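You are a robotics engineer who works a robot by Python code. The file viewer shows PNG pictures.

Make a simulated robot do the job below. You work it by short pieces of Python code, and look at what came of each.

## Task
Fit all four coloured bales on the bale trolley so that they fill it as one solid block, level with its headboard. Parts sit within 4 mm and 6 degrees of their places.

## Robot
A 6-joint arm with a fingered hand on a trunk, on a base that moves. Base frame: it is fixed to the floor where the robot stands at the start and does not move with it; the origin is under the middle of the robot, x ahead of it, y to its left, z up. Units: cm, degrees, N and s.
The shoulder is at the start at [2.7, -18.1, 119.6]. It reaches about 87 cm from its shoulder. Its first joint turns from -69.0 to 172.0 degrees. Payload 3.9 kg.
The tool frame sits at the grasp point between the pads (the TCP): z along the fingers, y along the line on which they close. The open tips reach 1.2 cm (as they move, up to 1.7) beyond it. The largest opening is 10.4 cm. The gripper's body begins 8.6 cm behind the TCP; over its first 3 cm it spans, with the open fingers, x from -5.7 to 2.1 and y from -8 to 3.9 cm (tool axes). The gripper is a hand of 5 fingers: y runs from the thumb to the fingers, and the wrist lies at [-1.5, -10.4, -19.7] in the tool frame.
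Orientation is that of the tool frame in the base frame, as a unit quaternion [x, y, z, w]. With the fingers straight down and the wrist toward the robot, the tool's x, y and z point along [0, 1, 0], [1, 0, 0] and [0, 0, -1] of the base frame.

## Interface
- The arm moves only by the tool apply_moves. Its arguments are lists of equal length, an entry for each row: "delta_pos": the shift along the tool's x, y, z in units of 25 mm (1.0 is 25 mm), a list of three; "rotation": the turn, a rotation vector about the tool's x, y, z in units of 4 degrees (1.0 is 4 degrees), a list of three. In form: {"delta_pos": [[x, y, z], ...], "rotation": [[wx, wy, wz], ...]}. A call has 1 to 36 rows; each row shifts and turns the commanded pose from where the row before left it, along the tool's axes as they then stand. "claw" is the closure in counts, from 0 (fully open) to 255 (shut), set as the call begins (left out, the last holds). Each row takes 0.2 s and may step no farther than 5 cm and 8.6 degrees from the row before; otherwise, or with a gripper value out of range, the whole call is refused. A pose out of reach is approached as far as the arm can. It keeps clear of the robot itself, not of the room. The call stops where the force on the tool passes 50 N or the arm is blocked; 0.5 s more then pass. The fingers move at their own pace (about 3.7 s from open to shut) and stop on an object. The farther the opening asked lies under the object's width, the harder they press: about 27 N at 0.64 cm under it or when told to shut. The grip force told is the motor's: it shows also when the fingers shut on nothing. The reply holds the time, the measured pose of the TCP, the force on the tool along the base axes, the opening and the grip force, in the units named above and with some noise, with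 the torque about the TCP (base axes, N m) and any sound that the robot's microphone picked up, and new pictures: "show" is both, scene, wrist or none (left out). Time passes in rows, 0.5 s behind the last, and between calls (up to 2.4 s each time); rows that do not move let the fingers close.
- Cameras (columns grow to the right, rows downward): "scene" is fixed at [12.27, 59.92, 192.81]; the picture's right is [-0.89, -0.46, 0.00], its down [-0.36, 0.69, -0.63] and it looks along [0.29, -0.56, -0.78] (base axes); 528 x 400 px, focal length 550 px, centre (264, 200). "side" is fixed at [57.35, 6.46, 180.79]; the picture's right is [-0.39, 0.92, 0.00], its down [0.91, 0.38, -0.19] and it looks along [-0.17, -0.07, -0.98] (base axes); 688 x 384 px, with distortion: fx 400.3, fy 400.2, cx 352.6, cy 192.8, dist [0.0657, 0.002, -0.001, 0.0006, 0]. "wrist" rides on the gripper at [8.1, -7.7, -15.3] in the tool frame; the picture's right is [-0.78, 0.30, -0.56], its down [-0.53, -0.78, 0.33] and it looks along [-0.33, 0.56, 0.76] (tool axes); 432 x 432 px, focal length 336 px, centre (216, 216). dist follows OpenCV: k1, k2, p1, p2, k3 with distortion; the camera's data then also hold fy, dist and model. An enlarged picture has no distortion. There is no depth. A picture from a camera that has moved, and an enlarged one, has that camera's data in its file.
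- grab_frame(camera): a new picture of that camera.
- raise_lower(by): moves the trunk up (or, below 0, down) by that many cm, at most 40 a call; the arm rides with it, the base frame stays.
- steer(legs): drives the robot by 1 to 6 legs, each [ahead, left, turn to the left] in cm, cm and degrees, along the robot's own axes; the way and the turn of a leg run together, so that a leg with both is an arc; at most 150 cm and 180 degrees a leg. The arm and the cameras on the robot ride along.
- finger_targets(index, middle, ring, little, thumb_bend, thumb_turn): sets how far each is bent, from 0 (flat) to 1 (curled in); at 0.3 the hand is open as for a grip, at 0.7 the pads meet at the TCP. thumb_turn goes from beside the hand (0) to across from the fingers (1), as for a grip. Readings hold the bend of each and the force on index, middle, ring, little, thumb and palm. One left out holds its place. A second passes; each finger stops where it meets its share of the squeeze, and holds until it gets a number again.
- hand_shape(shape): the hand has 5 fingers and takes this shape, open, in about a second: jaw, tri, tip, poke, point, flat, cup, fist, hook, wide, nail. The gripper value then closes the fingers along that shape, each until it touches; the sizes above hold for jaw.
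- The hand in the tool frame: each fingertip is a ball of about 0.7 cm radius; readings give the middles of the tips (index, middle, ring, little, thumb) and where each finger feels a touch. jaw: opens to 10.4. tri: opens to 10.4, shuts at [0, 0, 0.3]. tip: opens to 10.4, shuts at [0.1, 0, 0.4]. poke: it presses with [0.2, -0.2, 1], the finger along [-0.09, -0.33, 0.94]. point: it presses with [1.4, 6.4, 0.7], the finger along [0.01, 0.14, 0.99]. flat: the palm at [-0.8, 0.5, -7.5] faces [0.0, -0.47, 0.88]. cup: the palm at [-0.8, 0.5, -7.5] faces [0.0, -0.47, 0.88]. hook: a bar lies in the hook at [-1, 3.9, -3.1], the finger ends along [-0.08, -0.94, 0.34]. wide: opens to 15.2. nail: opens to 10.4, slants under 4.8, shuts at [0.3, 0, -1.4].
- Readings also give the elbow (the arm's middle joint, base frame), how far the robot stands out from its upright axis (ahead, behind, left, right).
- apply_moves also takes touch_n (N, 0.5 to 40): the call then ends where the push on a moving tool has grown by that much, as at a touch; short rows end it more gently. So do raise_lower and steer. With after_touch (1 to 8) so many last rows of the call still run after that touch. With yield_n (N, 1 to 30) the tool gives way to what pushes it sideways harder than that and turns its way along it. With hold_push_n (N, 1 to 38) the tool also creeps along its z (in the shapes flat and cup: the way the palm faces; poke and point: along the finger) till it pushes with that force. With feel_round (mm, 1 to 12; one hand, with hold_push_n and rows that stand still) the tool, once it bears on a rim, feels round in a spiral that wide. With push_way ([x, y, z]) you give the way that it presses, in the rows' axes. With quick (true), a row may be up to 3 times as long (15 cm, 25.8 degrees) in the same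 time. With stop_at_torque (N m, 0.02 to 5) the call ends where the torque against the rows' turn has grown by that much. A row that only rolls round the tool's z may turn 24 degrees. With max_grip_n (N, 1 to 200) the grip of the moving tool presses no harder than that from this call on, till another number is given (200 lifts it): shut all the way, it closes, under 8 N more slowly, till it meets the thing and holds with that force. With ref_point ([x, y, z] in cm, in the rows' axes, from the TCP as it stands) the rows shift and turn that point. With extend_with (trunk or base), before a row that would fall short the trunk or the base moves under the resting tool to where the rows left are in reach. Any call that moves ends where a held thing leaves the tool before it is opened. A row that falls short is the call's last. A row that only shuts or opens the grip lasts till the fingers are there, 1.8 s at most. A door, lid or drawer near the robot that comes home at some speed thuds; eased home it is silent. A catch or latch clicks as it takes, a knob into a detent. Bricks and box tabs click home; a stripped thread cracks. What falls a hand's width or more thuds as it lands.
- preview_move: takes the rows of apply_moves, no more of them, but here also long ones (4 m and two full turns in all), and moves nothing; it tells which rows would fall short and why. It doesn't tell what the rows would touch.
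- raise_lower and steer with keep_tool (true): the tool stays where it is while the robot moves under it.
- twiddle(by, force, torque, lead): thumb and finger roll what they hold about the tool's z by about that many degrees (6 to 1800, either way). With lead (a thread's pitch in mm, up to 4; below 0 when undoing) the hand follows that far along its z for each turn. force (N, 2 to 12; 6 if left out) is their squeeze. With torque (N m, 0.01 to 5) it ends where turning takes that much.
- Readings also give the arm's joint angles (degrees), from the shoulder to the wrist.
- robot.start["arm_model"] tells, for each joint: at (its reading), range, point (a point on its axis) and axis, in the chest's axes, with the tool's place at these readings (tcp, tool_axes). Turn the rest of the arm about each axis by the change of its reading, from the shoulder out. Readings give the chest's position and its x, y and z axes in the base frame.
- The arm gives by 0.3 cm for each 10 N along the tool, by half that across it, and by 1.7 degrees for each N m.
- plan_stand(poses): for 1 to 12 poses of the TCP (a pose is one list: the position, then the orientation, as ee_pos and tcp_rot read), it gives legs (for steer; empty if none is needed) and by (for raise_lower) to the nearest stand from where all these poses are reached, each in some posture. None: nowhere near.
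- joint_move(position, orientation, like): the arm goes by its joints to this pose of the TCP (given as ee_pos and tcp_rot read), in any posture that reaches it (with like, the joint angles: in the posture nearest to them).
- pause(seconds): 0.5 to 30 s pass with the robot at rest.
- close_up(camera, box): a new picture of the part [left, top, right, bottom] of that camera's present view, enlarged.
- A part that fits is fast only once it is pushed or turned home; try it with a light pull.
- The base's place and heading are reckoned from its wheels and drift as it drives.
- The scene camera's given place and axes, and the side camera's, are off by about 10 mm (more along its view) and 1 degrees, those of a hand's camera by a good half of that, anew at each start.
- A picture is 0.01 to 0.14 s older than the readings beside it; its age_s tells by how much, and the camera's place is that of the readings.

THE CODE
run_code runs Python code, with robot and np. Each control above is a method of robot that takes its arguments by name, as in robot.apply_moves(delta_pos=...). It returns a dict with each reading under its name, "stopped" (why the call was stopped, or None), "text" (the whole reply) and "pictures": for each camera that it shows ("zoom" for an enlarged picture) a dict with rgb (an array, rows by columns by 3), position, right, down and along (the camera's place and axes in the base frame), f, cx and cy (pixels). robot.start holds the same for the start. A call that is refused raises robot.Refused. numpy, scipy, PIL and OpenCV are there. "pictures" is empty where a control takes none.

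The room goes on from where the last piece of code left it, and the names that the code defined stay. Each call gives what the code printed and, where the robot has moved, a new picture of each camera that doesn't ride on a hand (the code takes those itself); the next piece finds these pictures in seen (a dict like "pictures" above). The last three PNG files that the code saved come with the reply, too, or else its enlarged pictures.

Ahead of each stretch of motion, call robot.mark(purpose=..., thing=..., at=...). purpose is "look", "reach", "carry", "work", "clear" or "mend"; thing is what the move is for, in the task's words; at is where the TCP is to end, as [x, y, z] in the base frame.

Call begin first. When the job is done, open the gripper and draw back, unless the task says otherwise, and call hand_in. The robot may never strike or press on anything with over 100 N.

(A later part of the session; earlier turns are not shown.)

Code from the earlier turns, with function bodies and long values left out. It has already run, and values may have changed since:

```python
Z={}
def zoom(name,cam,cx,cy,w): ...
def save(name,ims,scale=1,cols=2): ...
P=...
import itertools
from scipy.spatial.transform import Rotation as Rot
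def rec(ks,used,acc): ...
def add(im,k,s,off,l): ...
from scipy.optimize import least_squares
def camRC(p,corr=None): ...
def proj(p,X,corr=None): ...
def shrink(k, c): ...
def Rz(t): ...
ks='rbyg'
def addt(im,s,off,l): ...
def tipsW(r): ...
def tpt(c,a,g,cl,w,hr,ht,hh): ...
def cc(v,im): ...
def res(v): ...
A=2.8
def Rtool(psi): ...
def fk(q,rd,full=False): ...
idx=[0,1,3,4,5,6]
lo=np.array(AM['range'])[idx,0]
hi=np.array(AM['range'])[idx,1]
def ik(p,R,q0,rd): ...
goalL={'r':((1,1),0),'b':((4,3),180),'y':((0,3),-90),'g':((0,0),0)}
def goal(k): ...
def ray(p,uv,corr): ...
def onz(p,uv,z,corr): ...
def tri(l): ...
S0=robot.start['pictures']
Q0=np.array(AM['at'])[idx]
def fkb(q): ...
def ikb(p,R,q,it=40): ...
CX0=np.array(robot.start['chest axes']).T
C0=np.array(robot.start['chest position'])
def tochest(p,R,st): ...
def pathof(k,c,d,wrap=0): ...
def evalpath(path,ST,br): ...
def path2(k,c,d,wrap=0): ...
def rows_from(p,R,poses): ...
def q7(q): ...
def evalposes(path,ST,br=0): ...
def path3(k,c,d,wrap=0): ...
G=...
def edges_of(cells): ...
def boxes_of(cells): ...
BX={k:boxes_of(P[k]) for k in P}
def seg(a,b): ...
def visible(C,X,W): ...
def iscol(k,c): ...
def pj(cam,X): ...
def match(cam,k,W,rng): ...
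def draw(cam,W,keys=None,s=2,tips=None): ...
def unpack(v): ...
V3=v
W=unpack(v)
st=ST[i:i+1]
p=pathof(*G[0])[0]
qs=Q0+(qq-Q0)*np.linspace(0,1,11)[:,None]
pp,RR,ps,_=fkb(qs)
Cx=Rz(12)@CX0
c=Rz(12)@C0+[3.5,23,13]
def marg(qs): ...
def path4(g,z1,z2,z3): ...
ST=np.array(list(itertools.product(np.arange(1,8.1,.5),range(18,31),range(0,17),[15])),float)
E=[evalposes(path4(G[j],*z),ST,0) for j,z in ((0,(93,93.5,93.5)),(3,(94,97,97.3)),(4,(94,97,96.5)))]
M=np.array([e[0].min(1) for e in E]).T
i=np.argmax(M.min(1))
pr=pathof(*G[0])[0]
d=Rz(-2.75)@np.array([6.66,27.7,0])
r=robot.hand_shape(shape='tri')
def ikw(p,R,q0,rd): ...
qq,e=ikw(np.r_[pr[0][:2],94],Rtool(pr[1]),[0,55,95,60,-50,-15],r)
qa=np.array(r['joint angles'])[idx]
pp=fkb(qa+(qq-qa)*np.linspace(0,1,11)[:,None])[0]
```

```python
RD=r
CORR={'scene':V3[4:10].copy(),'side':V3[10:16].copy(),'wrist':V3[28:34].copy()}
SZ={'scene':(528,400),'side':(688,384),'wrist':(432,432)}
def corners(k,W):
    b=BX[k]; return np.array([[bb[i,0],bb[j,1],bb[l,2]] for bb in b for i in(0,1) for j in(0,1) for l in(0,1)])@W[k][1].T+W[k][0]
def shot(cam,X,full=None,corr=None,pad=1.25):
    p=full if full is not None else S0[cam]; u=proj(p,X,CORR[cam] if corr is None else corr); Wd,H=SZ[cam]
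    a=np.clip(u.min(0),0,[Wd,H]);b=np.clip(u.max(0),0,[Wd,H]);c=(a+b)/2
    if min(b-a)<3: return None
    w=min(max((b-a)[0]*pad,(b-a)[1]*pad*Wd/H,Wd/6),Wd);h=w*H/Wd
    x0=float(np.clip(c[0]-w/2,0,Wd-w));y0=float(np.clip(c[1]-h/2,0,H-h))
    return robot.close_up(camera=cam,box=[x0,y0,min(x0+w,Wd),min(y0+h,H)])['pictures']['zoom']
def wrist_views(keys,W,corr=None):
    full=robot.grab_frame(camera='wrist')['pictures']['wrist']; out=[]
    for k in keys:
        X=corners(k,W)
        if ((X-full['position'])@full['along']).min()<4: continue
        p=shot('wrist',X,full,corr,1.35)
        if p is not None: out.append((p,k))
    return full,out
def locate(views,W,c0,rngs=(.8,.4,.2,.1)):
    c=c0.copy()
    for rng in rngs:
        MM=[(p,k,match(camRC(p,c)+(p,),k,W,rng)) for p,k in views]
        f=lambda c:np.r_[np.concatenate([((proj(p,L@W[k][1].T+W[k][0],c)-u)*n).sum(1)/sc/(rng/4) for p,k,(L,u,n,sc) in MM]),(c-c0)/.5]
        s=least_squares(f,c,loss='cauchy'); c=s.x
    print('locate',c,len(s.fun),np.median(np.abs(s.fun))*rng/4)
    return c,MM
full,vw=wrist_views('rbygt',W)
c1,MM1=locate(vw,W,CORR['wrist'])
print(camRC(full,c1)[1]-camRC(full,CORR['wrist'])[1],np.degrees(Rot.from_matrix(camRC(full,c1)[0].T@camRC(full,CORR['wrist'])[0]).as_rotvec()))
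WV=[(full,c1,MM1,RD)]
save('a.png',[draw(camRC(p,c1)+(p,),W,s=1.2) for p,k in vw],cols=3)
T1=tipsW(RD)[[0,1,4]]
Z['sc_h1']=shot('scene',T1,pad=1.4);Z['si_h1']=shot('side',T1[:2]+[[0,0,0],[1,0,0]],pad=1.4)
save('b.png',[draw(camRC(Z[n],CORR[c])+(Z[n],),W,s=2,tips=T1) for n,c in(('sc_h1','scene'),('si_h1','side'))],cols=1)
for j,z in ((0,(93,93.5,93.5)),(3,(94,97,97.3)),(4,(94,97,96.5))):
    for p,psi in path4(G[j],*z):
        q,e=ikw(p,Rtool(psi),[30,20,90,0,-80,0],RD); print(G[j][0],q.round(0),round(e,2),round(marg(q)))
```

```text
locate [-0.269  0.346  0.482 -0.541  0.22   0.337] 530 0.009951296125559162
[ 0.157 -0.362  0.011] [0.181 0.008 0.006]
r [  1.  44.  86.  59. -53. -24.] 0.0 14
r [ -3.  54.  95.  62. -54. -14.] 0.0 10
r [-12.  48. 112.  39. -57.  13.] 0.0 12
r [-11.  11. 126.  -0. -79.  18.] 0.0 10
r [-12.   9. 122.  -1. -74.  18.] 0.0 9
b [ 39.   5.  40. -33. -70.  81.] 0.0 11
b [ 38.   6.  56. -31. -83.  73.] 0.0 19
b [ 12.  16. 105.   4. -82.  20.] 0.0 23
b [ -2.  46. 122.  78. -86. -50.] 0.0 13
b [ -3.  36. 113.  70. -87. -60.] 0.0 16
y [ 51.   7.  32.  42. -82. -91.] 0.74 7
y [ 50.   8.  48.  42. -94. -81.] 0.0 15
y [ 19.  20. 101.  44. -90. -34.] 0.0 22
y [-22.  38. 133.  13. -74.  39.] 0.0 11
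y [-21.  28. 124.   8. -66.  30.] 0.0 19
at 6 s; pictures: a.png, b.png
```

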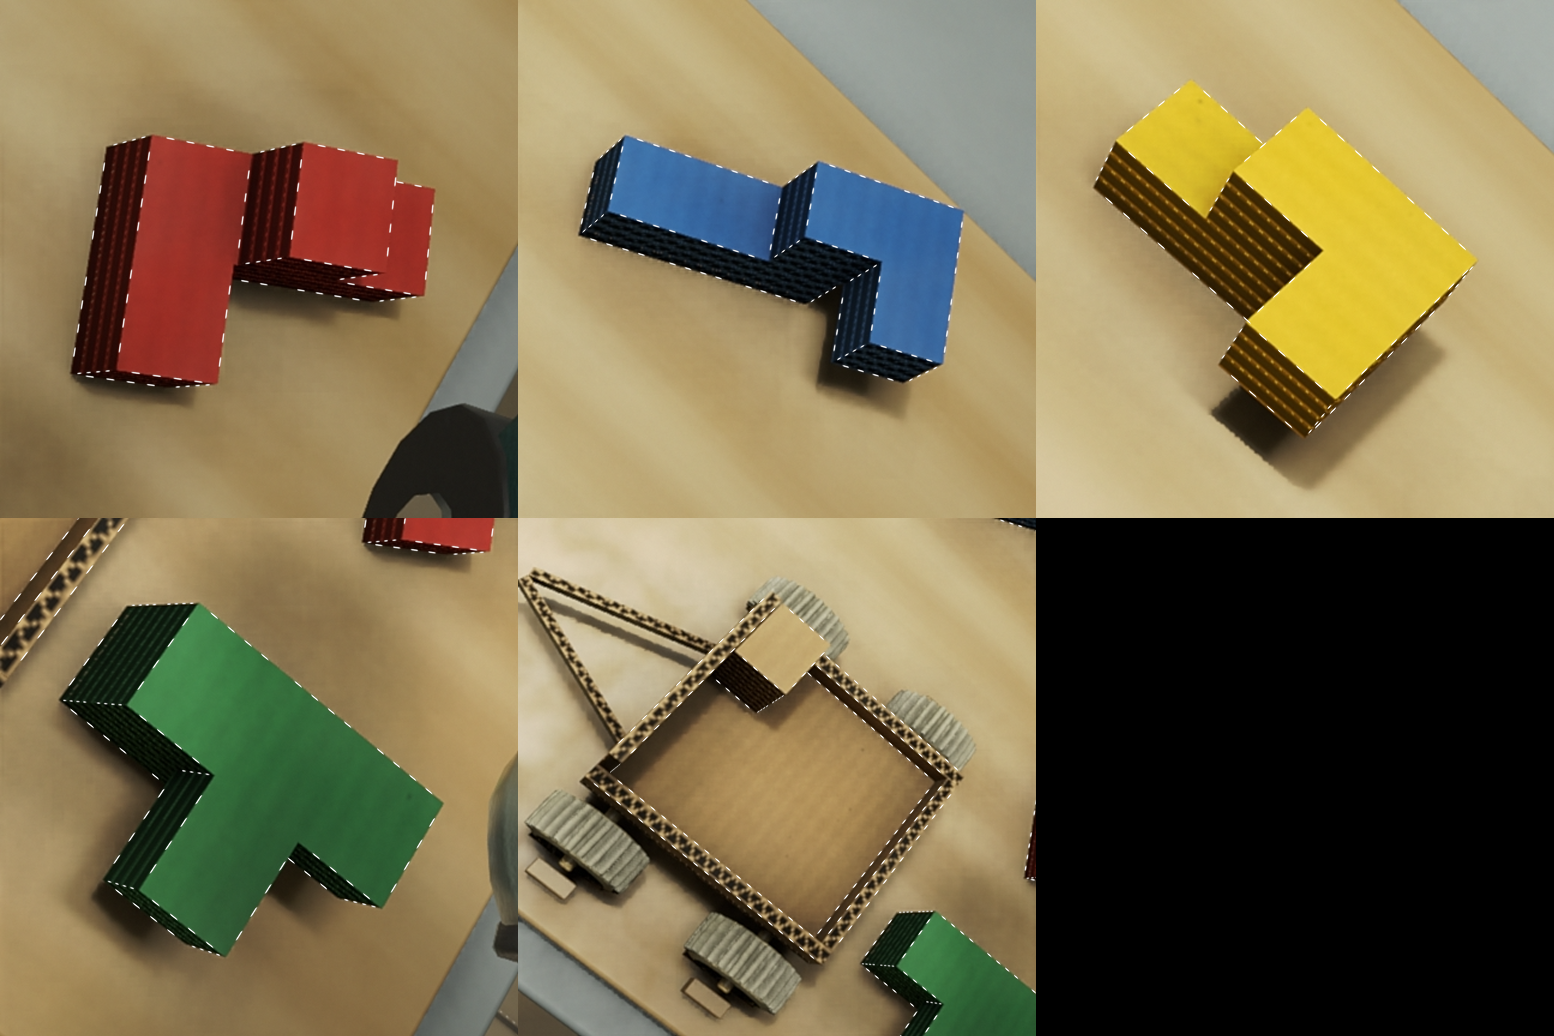

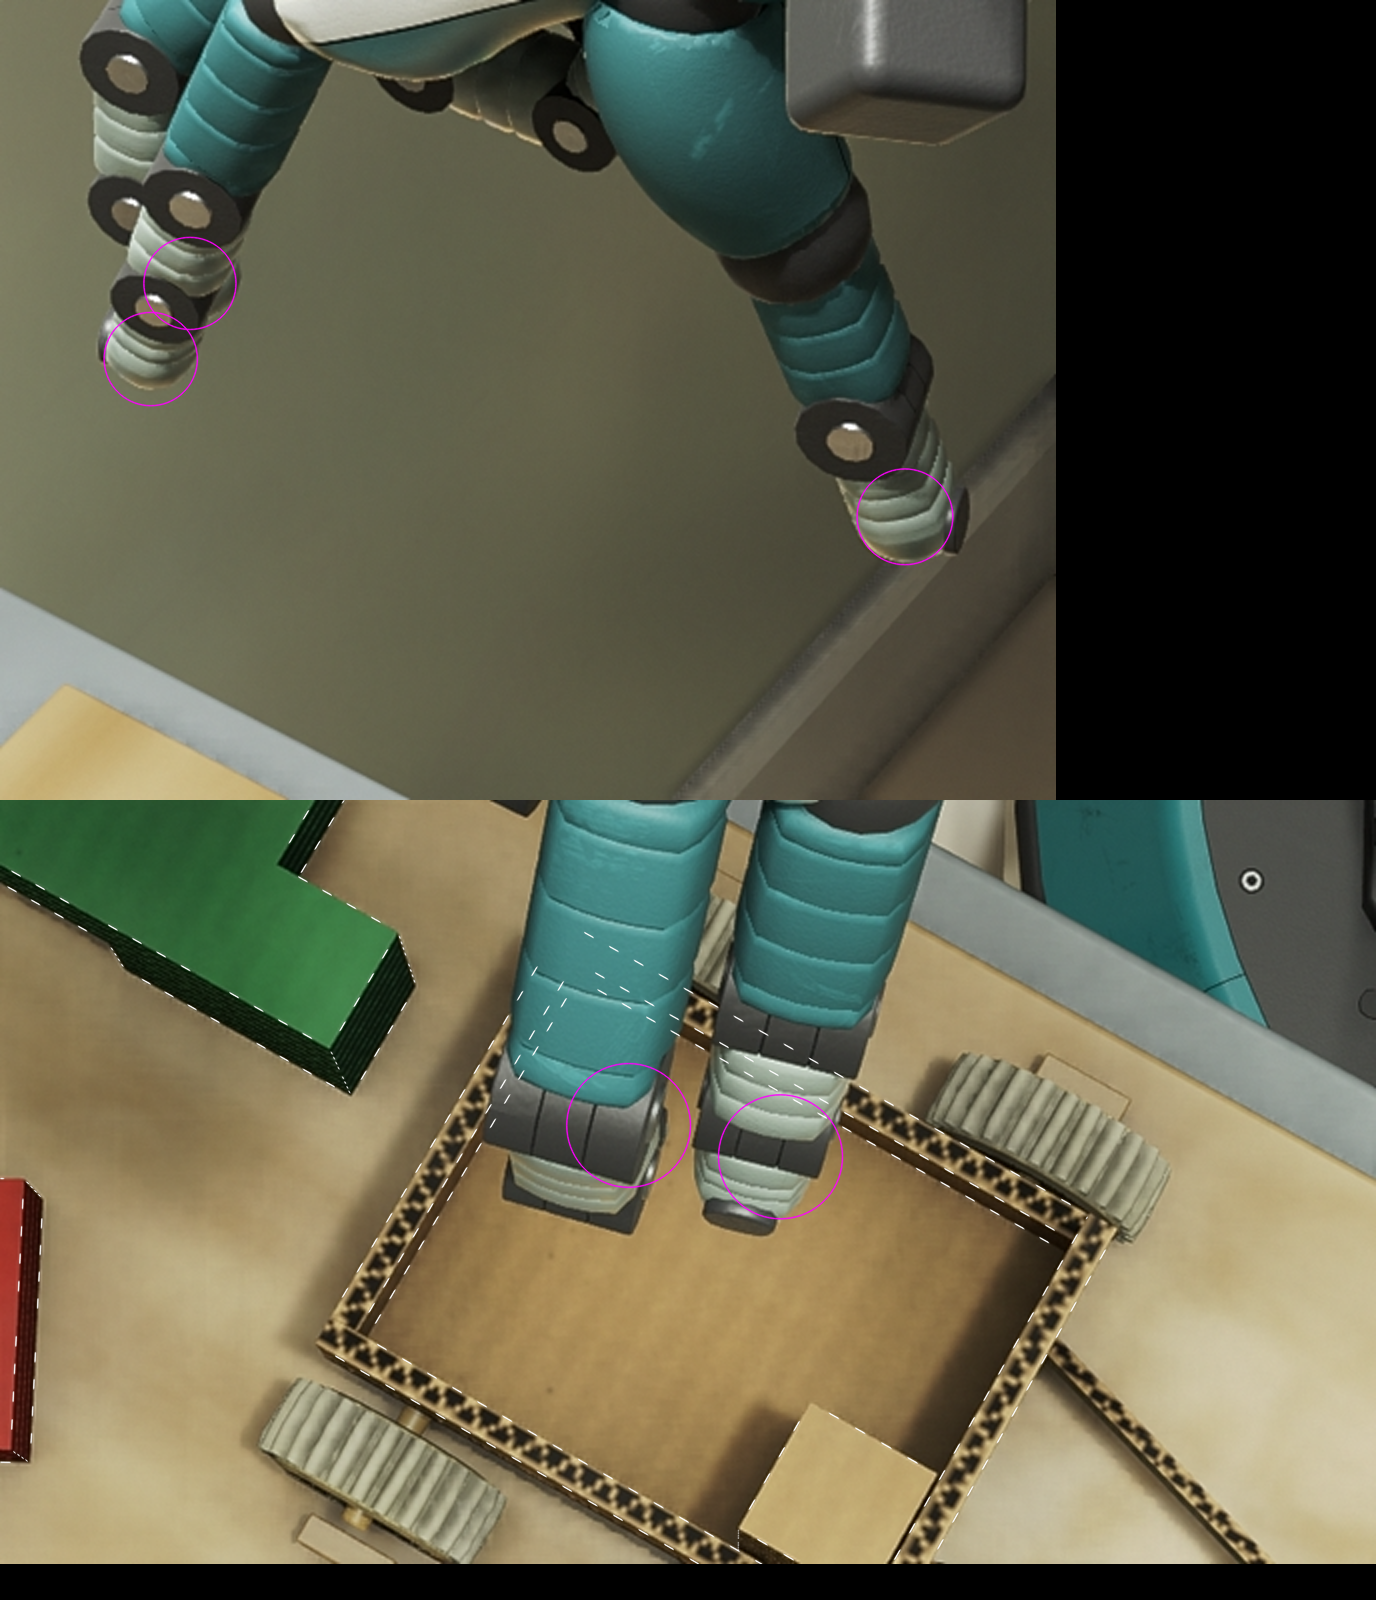

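```python
OFF=np.array([.16,-.3,0])  # world minus reported
tgt=np.r_[pr[0][:2],93.5]-OFF
try:
    r=robot.joint_move(position=tgt.tolist(),orientation=Rot.from_matrix(Rtool(pr[1])).as_quat().tolist(),like=q7(qq).tolist()); print(r['text']); RD=r
    full,vw=wrist_views('rbygt',W)
    c1,MM1=locate(vw,W,c1); WV.append((full,c1,MM1,RD))
    print(tgt,camRC(full,c1)[1]-camRC(full,CORR['wrist'])[1],np.degrees(Rot.from_matrix(camRC(full,c1)[0].T@camRC(full,CORR['wrist'])[0]).as_rotvec()))
    save('a.png',[draw(camRC(p,c1)+(p,),W,s=1.2) for p,k in [(full,0)]+vw],cols=3)
except robot.Refused as e: print(e)
```

```text
t: 11.3
ee_pos: [54.41, -14.17, 93.45]
tcp_rot: [0.565, 0.825, 0.0, 0.002]
force: [-0.5, -0.2, -0.3]
torque: [0.04, -0.04, -0.01]
finger_gap: 10.2
grip_force: 0.0
shape: tri
bend: [0.31, 0.3, 0.95, 0.96, 0.3, 0.97]
finger forces: [0.0, 0.0, 0.1, 0.0, 0.0, 0.0]
fingertips: [[0.85, 5.77, 0.35], [-0.9, 5.92, 0.4], [-2.51, -0.63, -5.5], [-3.64, -0.78, -6.19], [0.07, -6.05, 0.15]]
joint angles: [-4.3, 55.0, 0.0, 98.1, 61.3, -53.7, -11.5]
elbow: [13.76, -17.17, 115.74]
trunk travel left (down, up): [-45.2, 0.6]
robot x, y, heading: [7.12, 28.26, 5.2]
stands out: [51.2, 31.5, 28.4, 54.7]
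chest position: [4.0, 27.33, 134.68]
chest axes: [[0.9957, 0.0929, -0.0004], [-0.0929, 0.9957, 0.0039], [0.0008, -0.0038, 1.0]]
locate [-0.075  0.631  0.383 -0.686  0.406  0.192] 187 0.008927069737381861
[ 54.407 -14.143  93.5  ] [ 0.144 -0.636  0.103] [0.444 0.098 0.039]
at 11 s; pictures: scene, side, a.png
```

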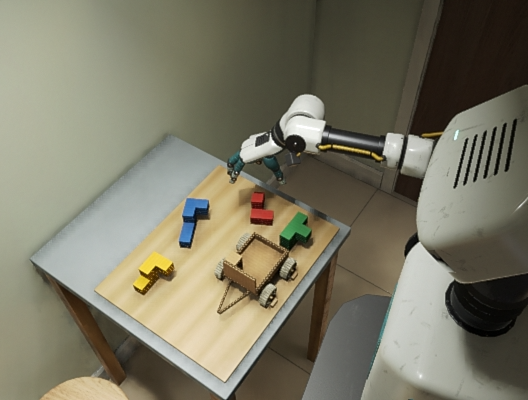

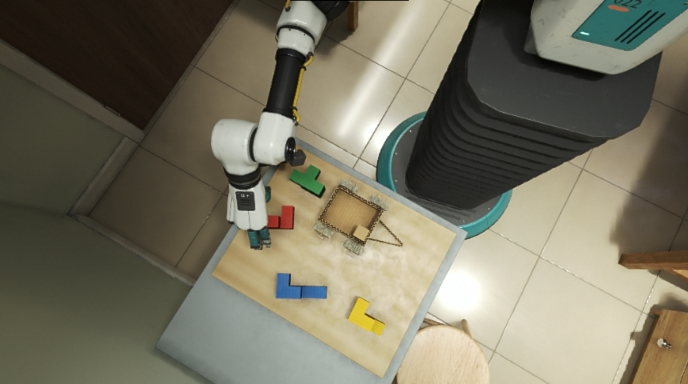

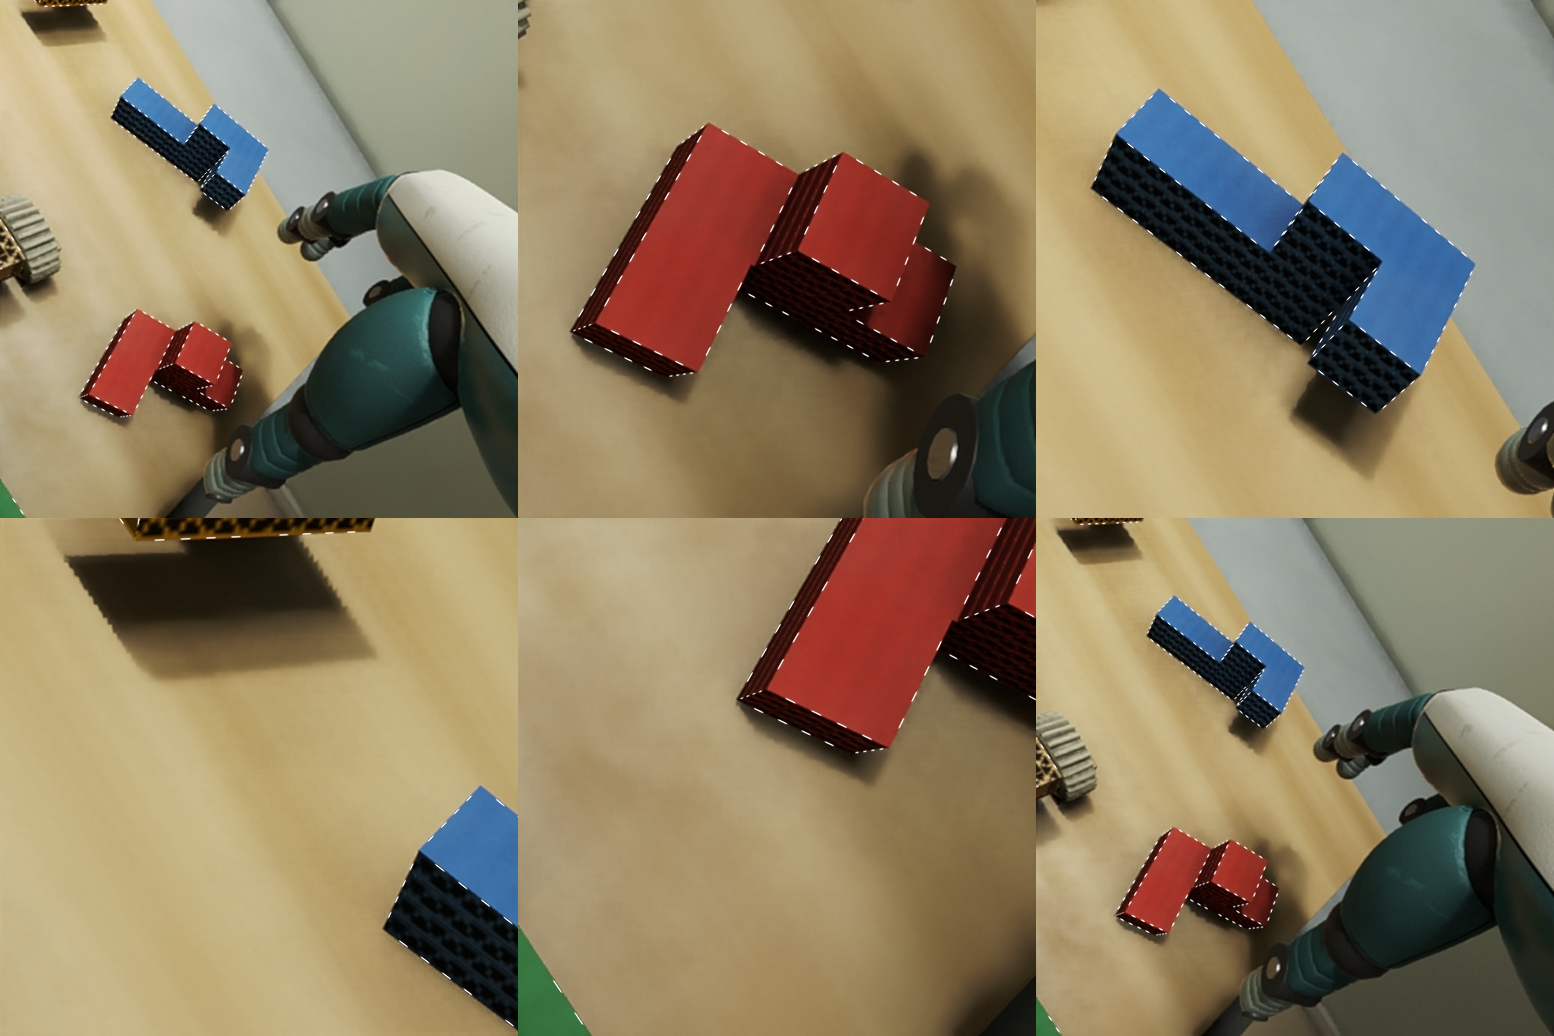

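```python
def rep(r): return np.array(r['ee_pos']),Rot.from_quat(r['tcp_rot']).as_matrix()
# nominal camera pose in tool frame
l=[]
for f_,rd in [(S0['wrist'],robot.start)]+[(w[0],w[3]) for w in WV]:
    p,R=rep(rd);Rc,C=camRC(f_); l.append((R.T@(C-p),Rc@R)); print(l[-1][0],Rot.from_matrix(l[-1][1]).as_rotvec(degrees=True))
CT=np.mean([x[0] for x in l],0); RT=Rot.from_matrix([x[1] for x in l]).mean().as_matrix()
def tcp_of(full,c=None):
    Rc,C=camRC(full);R=Rc.T@RT;p=C-R@CT
    if c is None: return p,R
    Ra,Ca=camRC(full,CORR['wrist']);Rb,Cb=camRC(full,c);D=Rb.T@Ra
    return D@(p-Ca)+Cb,D@R
pw,Rw=tcp_of(full,c1); print(pw,pw-tcp_of(full)[0])
def tipcheck(full,c1,RD,name='a.png'):
    pw,Rw=tcp_of(full,c1); T1=(np.array(RD['fingertips'])@Rw.T+pw)[[0,1,4]]
    ims=[]
    for c,X in (('scene',T1),('side',T1),('wrist',np.r_[T1[:2]+.8,T1[:2]-.8]),('wrist',T1[2]+np.r_[np.eye(3),-np.eye(3)]*1.3)):
        cr=c1 if c=='wrist' else CORR[c]
        p=shot(c,np.r_[X,X+[.5,.5,0],X+[.5,-.5,0]],full if c=='wrist' else None,cr)
        im=draw(camRC(p,cr)+(p,),W,s=1.5 if c=='wrist' else 2,tips=T1)
        if c!='wrist': h,w=im.shape[:2]; im=im[h//2-324:h//2+324,w//2-400:w//2+400]
        ims.append(im)
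    save(name,ims)
tipcheck(full,c1,RD)
```

```text
[  8.032  -7.598 -15.249] [  38.439  -38.535 -143.789]
[  8.1    -7.651 -15.238] [  38.61   -38.468 -143.544]
[  8.08   -7.657 -15.224] [  38.571  -38.47  -143.599]
[ 54.512 -14.691  93.489] [ 0.122 -0.516  0.047]
at 11 s; pictures: a.png
```

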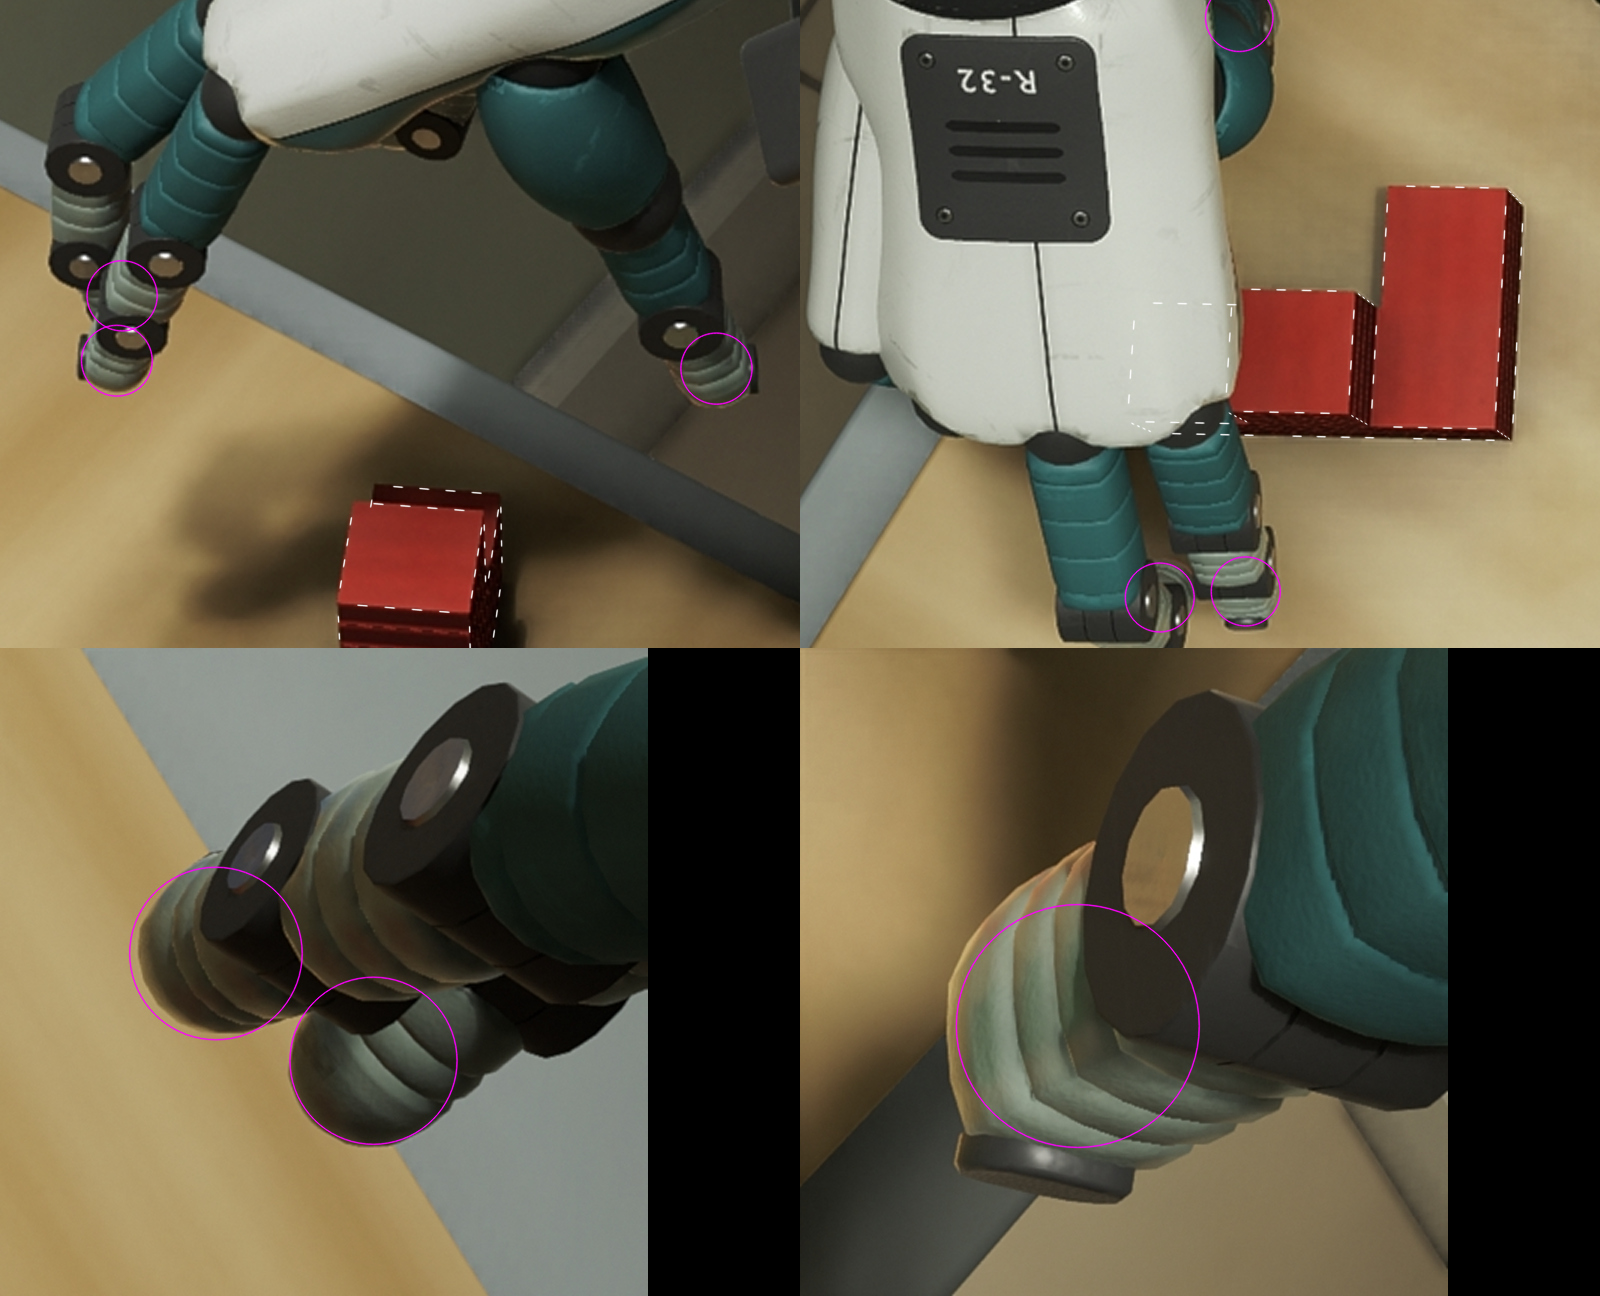

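```python
from scipy.spatial.transform import Slerp
def brief(r): print({k:r.get(k) for k in ('stopped','t','ee_pos','force','torque','finger_gap','grip_force','finger forces','joint angles')}); print('tips',np.array(r['fingertips'])[[0,1,4]].tolist(),{k:v for k,v in r.items() if k not in robot.start})
def path(p,R,wps,n=None,v=12,w=35,rnd=2.0):
    # wps: list of (pos,R); rounded polyline with eased timing
    ps=np.array([p]+[x[0] for x in wps]);Rs=Rot.from_matrix([R]+[x[1] for x in wps])
    d=np.maximum(np.linalg.norm(np.diff(ps,axis=0),axis=1)/v,np.degrees((Rs[1:]*Rs[:-1].inv()).magnitude())/w)+1e-6;T=np.r_[0,np.cumsum(d)]
    if n is None: n=int(np.ceil(T[-1]/.2))+2
    sp=np.minimum(1,np.minimum(np.arange(n)+.7,np.arange(n)[::-1]+.5)/2);u=np.minimum(np.cumsum(sp)/sp.sum()*T[-1],T[-1]);sl=Slerp(T,Rs);out=[]
    for t in u:
        h=min(rnd/v,t,T[-1]-t);tt=np.clip(t+np.linspace(-h,h,9),0,T[-1])
        out.append((np.array([np.interp(tt,T,ps[:,i]).mean() for i in range(3)]),sl(tt).mean().as_matrix()))
    return out
def run(p,R,poses,hold=0,check=True,**kw):
    global RD
    dp,dr=rows_from(p,R,poses);dp+=[[0,0,0]]*hold;dr+=[[0,0,0]]*hold
    if check:
        pv=robot.preview_move(delta_pos=dp,rotation=dr)
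        if 'row' in pv['text'].split('\n')[0].replace('no row',''): print('NOT MOVED',pv['text']); raise RuntimeError('short')
    RD=robot.apply_moves(delta_pos=dp,rotation=dr,**kw); brief(RD); return RD
def where(keys,rngs=(.6,.3,.15,.08)):
    global full,vw,c1,pw,Rw
    full,vw=wrist_views(keys,W,c1); c1,MM=locate(vw,W,c1,rngs); WV.append((full,c1,MM,RD)); pw,Rw=tcp_of(full,c1)
    print('tcp',pw,'off',pw-tcp_of(full)[0],np.degrees(Rot.from_matrix(Rw@tcp_of(full)[1].T).as_rotvec()))
def yaw(R): return np.degrees(np.arctan2(R[1,0],R[0,0]))
def tips_in(k): return ((np.array(RD['fingertips'])@Rw.T+pw-W[k][0])@W[k][1])[[0,1,4]]
o,Ro=W['r']; gp=o+Ro@[3.2,1.4,2.5]; gR=Rtool(yaw(Ro)-90)
robot.mark(purpose='reach',thing='red bale',at=gp.tolist())
run(pw,Rw,path(pw,Rw,[(gp+[0,0,5],gR),(gp,gR)],n=9),claw=135)
where('rb'); print(tips_in('r'))
tipcheck(full,c1,RD); save('b.png',[draw(camRC(full,c1)+(full,),W,s=2)])
```

```text
NOT MOVED every row is in reach
fingertips at the last pose, as now bent (base frame): [[59.9, -12.0, 83.5], [60.6, -13.6, 83.5], [55.1, -17.4, 89.4], [55.4, -18.5, 90.1], [49.2, -17.0, 83.7]]
Traceback (most recent call last):
  File "code20", line 29, in <module>
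    run(pw,Rw,path(pw,Rw,[(gp+[0,0,5],gR),(gp,gR)],n=9),claw=135)
    ~~~^^^^^^^^^^^^^^^^^^^^^^^^^^^^^^^^^^^^^^^^^^^^^^^^^^^^^^^^^^
  File "code20", line 19, in run
    if 'row' in pv['text'].split('\n')[0].replace('no row',''): print('NOT MOVED',pv['text']); raise RuntimeError('short')
                                                                                               ^^^^^^^^^^^^^^^^^^^^^^^^^^^
RuntimeError: short
at 11 s; pictures: scene, side
```

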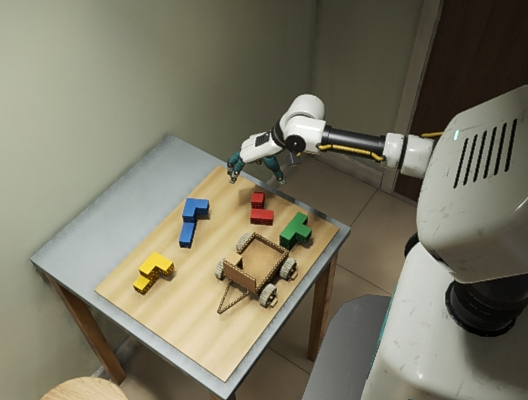

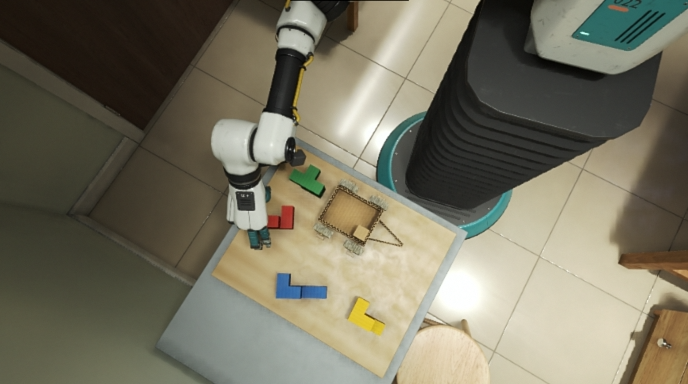

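```python
def run(p,R,poses,hold=0,check=True,**kw):
    global RD
    dp,dr=rows_from(p,R,poses);dp+=[[0,0,0]]*hold;dr+=[[0,0,0]]*hold
    if check:
        pv=robot.preview_move(delta_pos=dp,rotation=dr)
        if not pv['text'].startswith('every row is in reach'): print('NOT MOVED',pv['text']); raise RuntimeError('short')
    RD=robot.apply_moves(delta_pos=dp,rotation=dr,**kw); brief(RD); return RD
gp=o+Ro@[3.2,1.4,2.6]
run(pw,Rw,path(pw,Rw,[(gp+[0,0,5],gR),(gp,gR)],n=9),claw=135)
where('rb'); print(tips_in('r'))
tipcheck(full,c1,RD); save('b.png',[draw(camRC(full,c1)+(full,),W,s=2)])
```

```text
{'stopped': None, 't': 13.4, 'ee_pos': [54.74, -14.94, 84.12], 'force': [0.0, 0.6, 0.9], 'torque': [0.02, 0.03, -0.02], 'finger_gap': 4.83, 'grip_force': 0.0, 'finger forces': [0.0, 0.0, 0.0, 0.0, 0.0, 0.0], 'joint angles': [2.8, 41.5, 0.0, 80.9, 57.6, -52.4, -28.0]}
tips [[0.84, 3.13, 0.43], [-0.87, 3.28, 0.36], [0.03, -3.19, 0.31]] {"joints allow a turn about the tool's z of": [160.0, -50.0]}
locate [-0.192  0.647  0.39  -0.571  0.291  0.246] 141 0.0061470497646905955
tcp [ 54.86  -15.432  84.111] off [ 0.051 -0.509 -0.013] [ 0.285  0.085 -0.025]
[[ 4.02  -1.643  2.294]
 [ 2.31  -1.797  2.359]
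 [ 3.196  4.675  2.453]]
at 13 s; pictures: scene, side, a.png, b.png
```

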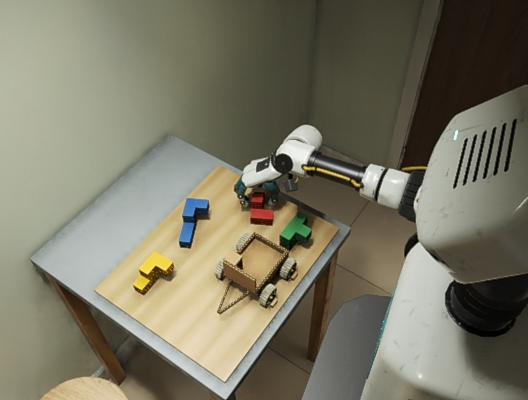

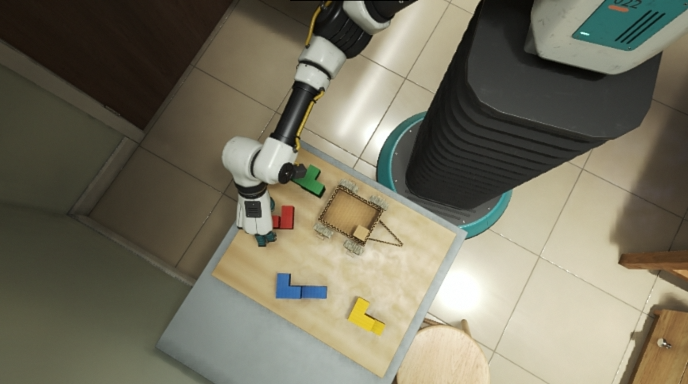

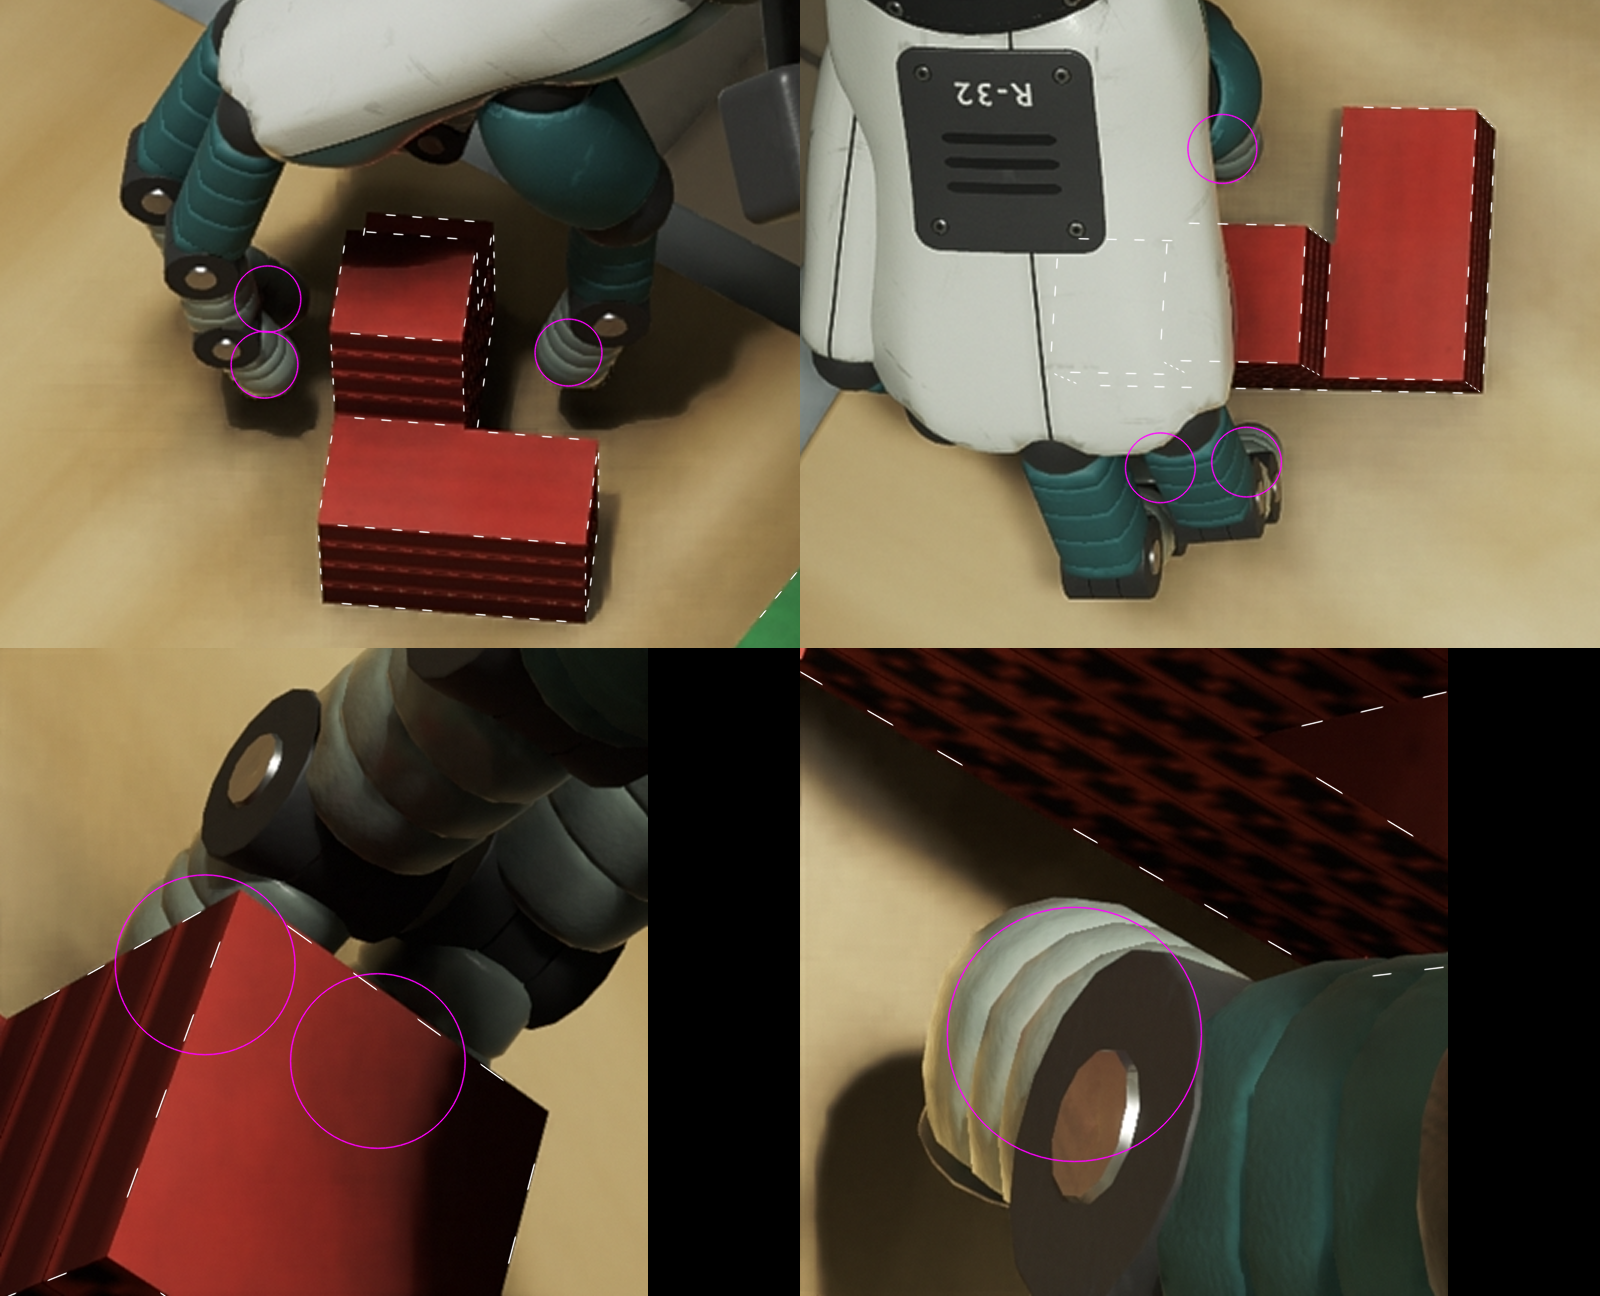

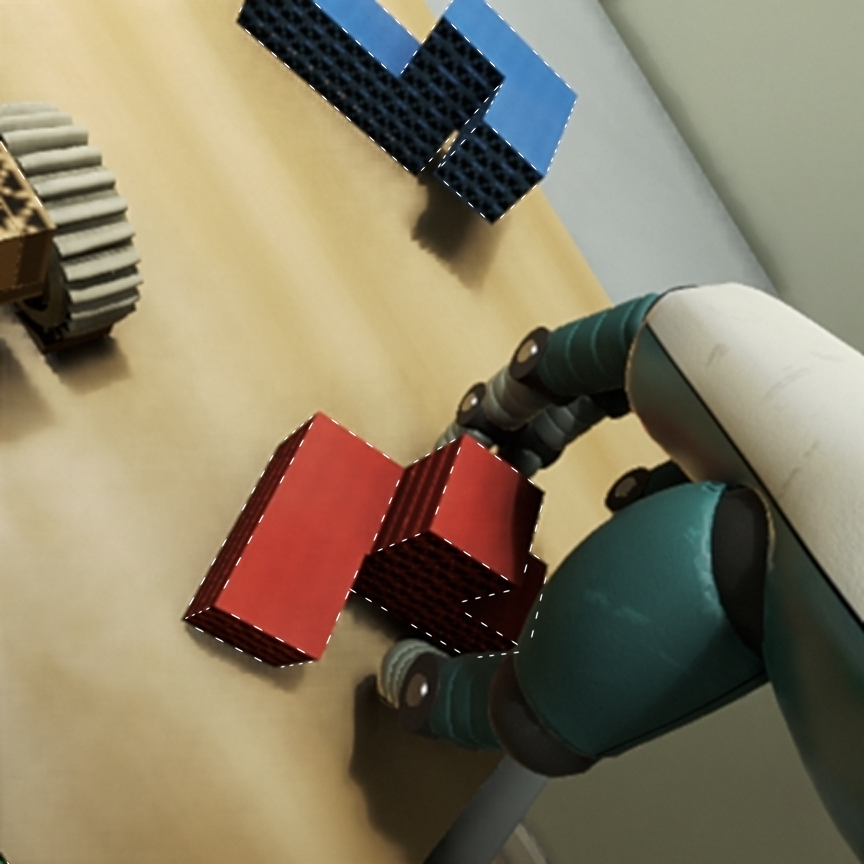

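```python
def track(k,static,init=None,cams=('scene','side','wrist'),rngs=(.5,.25,.12,.07),flat=False,name='a.png'):
    """fit pose of piece k (and the wrist camera against the static things)"""
    global full,c1,pw,Rw,VIEWS
    if init is not None: W[k]=init
    V=[]
    for c in cams:
        if c=='wrist':
            full,vw=wrist_views(k+static,W,c1); V+=[(c,p,kk) for p,kk in vw]
        else: V.append((c,shot(c,corners(k,W)),k))
    cen=BX[k].mean((0,1)); o0,R0=W[k]; c0=c1.copy(); x=np.zeros(12)
    def un(x):
        R=Rot.from_rotvec(x[3:6],degrees=True).as_matrix()@R0; WW=dict(W);WW[k]=(o0+R0@cen+x[:3]-R@cen,R); return WW,c0+x[6:]
    for rng in rngs:
        WW,cw=un(x); MM=[match(camRC(p,cw if c=='wrist' else CORR[c])+(p,),kk,WW,rng) for c,p,kk in V]
        def f(x,parts=False):
            WW,cw=un(x); out=[((proj(p,L@WW[kk][1].T+WW[kk][0],cw if c=='wrist' else CORR[c])-u)*n).sum(1)/sc for (c,p,kk),(L,u,n,sc) in zip(V,MM)]
            return out if parts else np.r_[np.concatenate(out)/(rng/4),x[:3]/1,x[3:6]/5,x[6:]/.15]
        s=least_squares(f,x,loss='cauchy');x=s.x
    WW,c1=un(x);W[k]=WW[k]
    if 'wrist' in cams: pw,Rw=tcp_of(full,c1)
    print('track',k,x[:6],'cam',x[6:],[(c[:2]+kk,len(e),round(float(np.median(np.abs(e))),3)) for (c,p,kk),e in zip(V,f(x,True)) if len(e)])
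    VIEWS=V; ims=[]
    for c,p,kk in V:
        if kk==k:
            im=draw(camRC(p,c1 if c=='wrist' else CORR[c])+(p,),W,s=1.6); w=im.shape[1]; ims.append(im[:,max(w//2-400,0):w//2+400])
    if 'wrist' in cams: ims.append(draw(camRC(full,c1)+(full,),W,s=1.6))
    save(name,ims)
def goalW(k):
    o,R=W['t']; return o+R@np.r_[np.array(goalL[k][0])*A,0],R@Rz(goalL[k][1])
def err(k):
    og,Rg=goalW(k);o,R=W[k];Rt=W['t'][1];cen=(np.mean(P[k],0)+.5)*A
    e=Rt.T@(o+R@cen-og-Rg@cen);a=Rt.T@Rot.from_matrix(R@Rg.T).as_rotvec(degrees=True)
    print('err',k,e,a); return e,a
run(pw,Rw,path(pw,Rw,[(o+Ro@[3.2,1.4,2.48],Rw)],n=2),hold=5,claw=255,max_grip_n=10)
track('r','b'); print(tips_in('r')); print(RD['text'])
```

```text
{'stopped': None, 't': 15.3, 'ee_pos': [54.93, -14.8, 83.74], 'force': [0.7, -0.2, 0.4], 'torque': [0.01, -0.01, -0.03], 'finger_gap': 2.31, 'grip_force': 9.7, 'finger forces': [4.9, 4.2, 0.0, 0.0, 9.2, 0.1], 'joint angles': [3.1, 40.9, 0.0, 80.2, 57.3, -52.2, -28.6]}
tips [[0.9, 1.6, 0.37], [-0.86, 1.68, 0.38], [0.03, -2.07, 0.35]] {'mean force': [-0.26, 0.0, 0.08], 'touch': [[0.89, 1.19, 0.4], [-0.96, 1.22, 0.4], None, None, [-0.02, -1.55, 0.36]], "joints allow a turn about the tool's z of": [160.0, -50.0]}
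track r [-0.207 -0.091  0.071 -0.772  0.035 -0.034] cam [ 0.09   0.067 -0.025 -0.017  0.013  0.034] [('scr', 82, 0.008), ('sir', 44, 0.003), ('wrr', 72, 0.007), ('wrb', 60, 0.006)]
[[ 4.165 -0.442  1.916]
 [ 2.406 -0.527  1.88 ]
 [ 3.286  3.225  1.927]]
t: 15.3
ee_pos: [54.93, -14.8, 83.74]
tcp_rot: [0.565, 0.825, -0.003, -0.001]
force: [0.7, -0.2, 0.4]
mean force: [-0.26, 0.0, 0.08]
torque: [0.01, -0.01, -0.03]
finger_gap: 2.31
grip_force: 9.7
shape: tri
bend: [0.62, 0.63, 0.99, 0.99, 0.6, 1.0]
finger forces: [4.9, 4.2, 0.0, 0.0, 9.2, 0.1]
fingertips: [[0.9, 1.6, 0.37], [-0.86, 1.68, 0.38], [-2.5, -0.64, -6.1], [-3.64, -0.76, -6.58], [0.03, -2.07, 0.35]]
touch: [[0.89, 1.19, 0.4], [-0.96, 1.22, 0.4], -, -, [-0.02, -1.55, 0.36]]
joint angles: [3.1, 40.9, 0.0, 80.2, 57.3, -52.2, -28.6]
elbow: [16.04, -10.97, 109.91]
joints allow a turn about the tool's z of: [160.0, -50.0]
trunk travel left (down, up): [-45.2, 0.6]
robot x, y, heading: [7.12, 28.26, 5.2]
stands out: [49.6, 31.5, 28.4, 56.0]
chest position: [4.04, 27.28, 134.78]
chest axes: [[0.9957, 0.0929, -0.0005], [-0.0929, 0.9957, 0.0037], [0.0009, -0.0037, 1.0]]
at 15 s; pictures: scene, side, a.png
```

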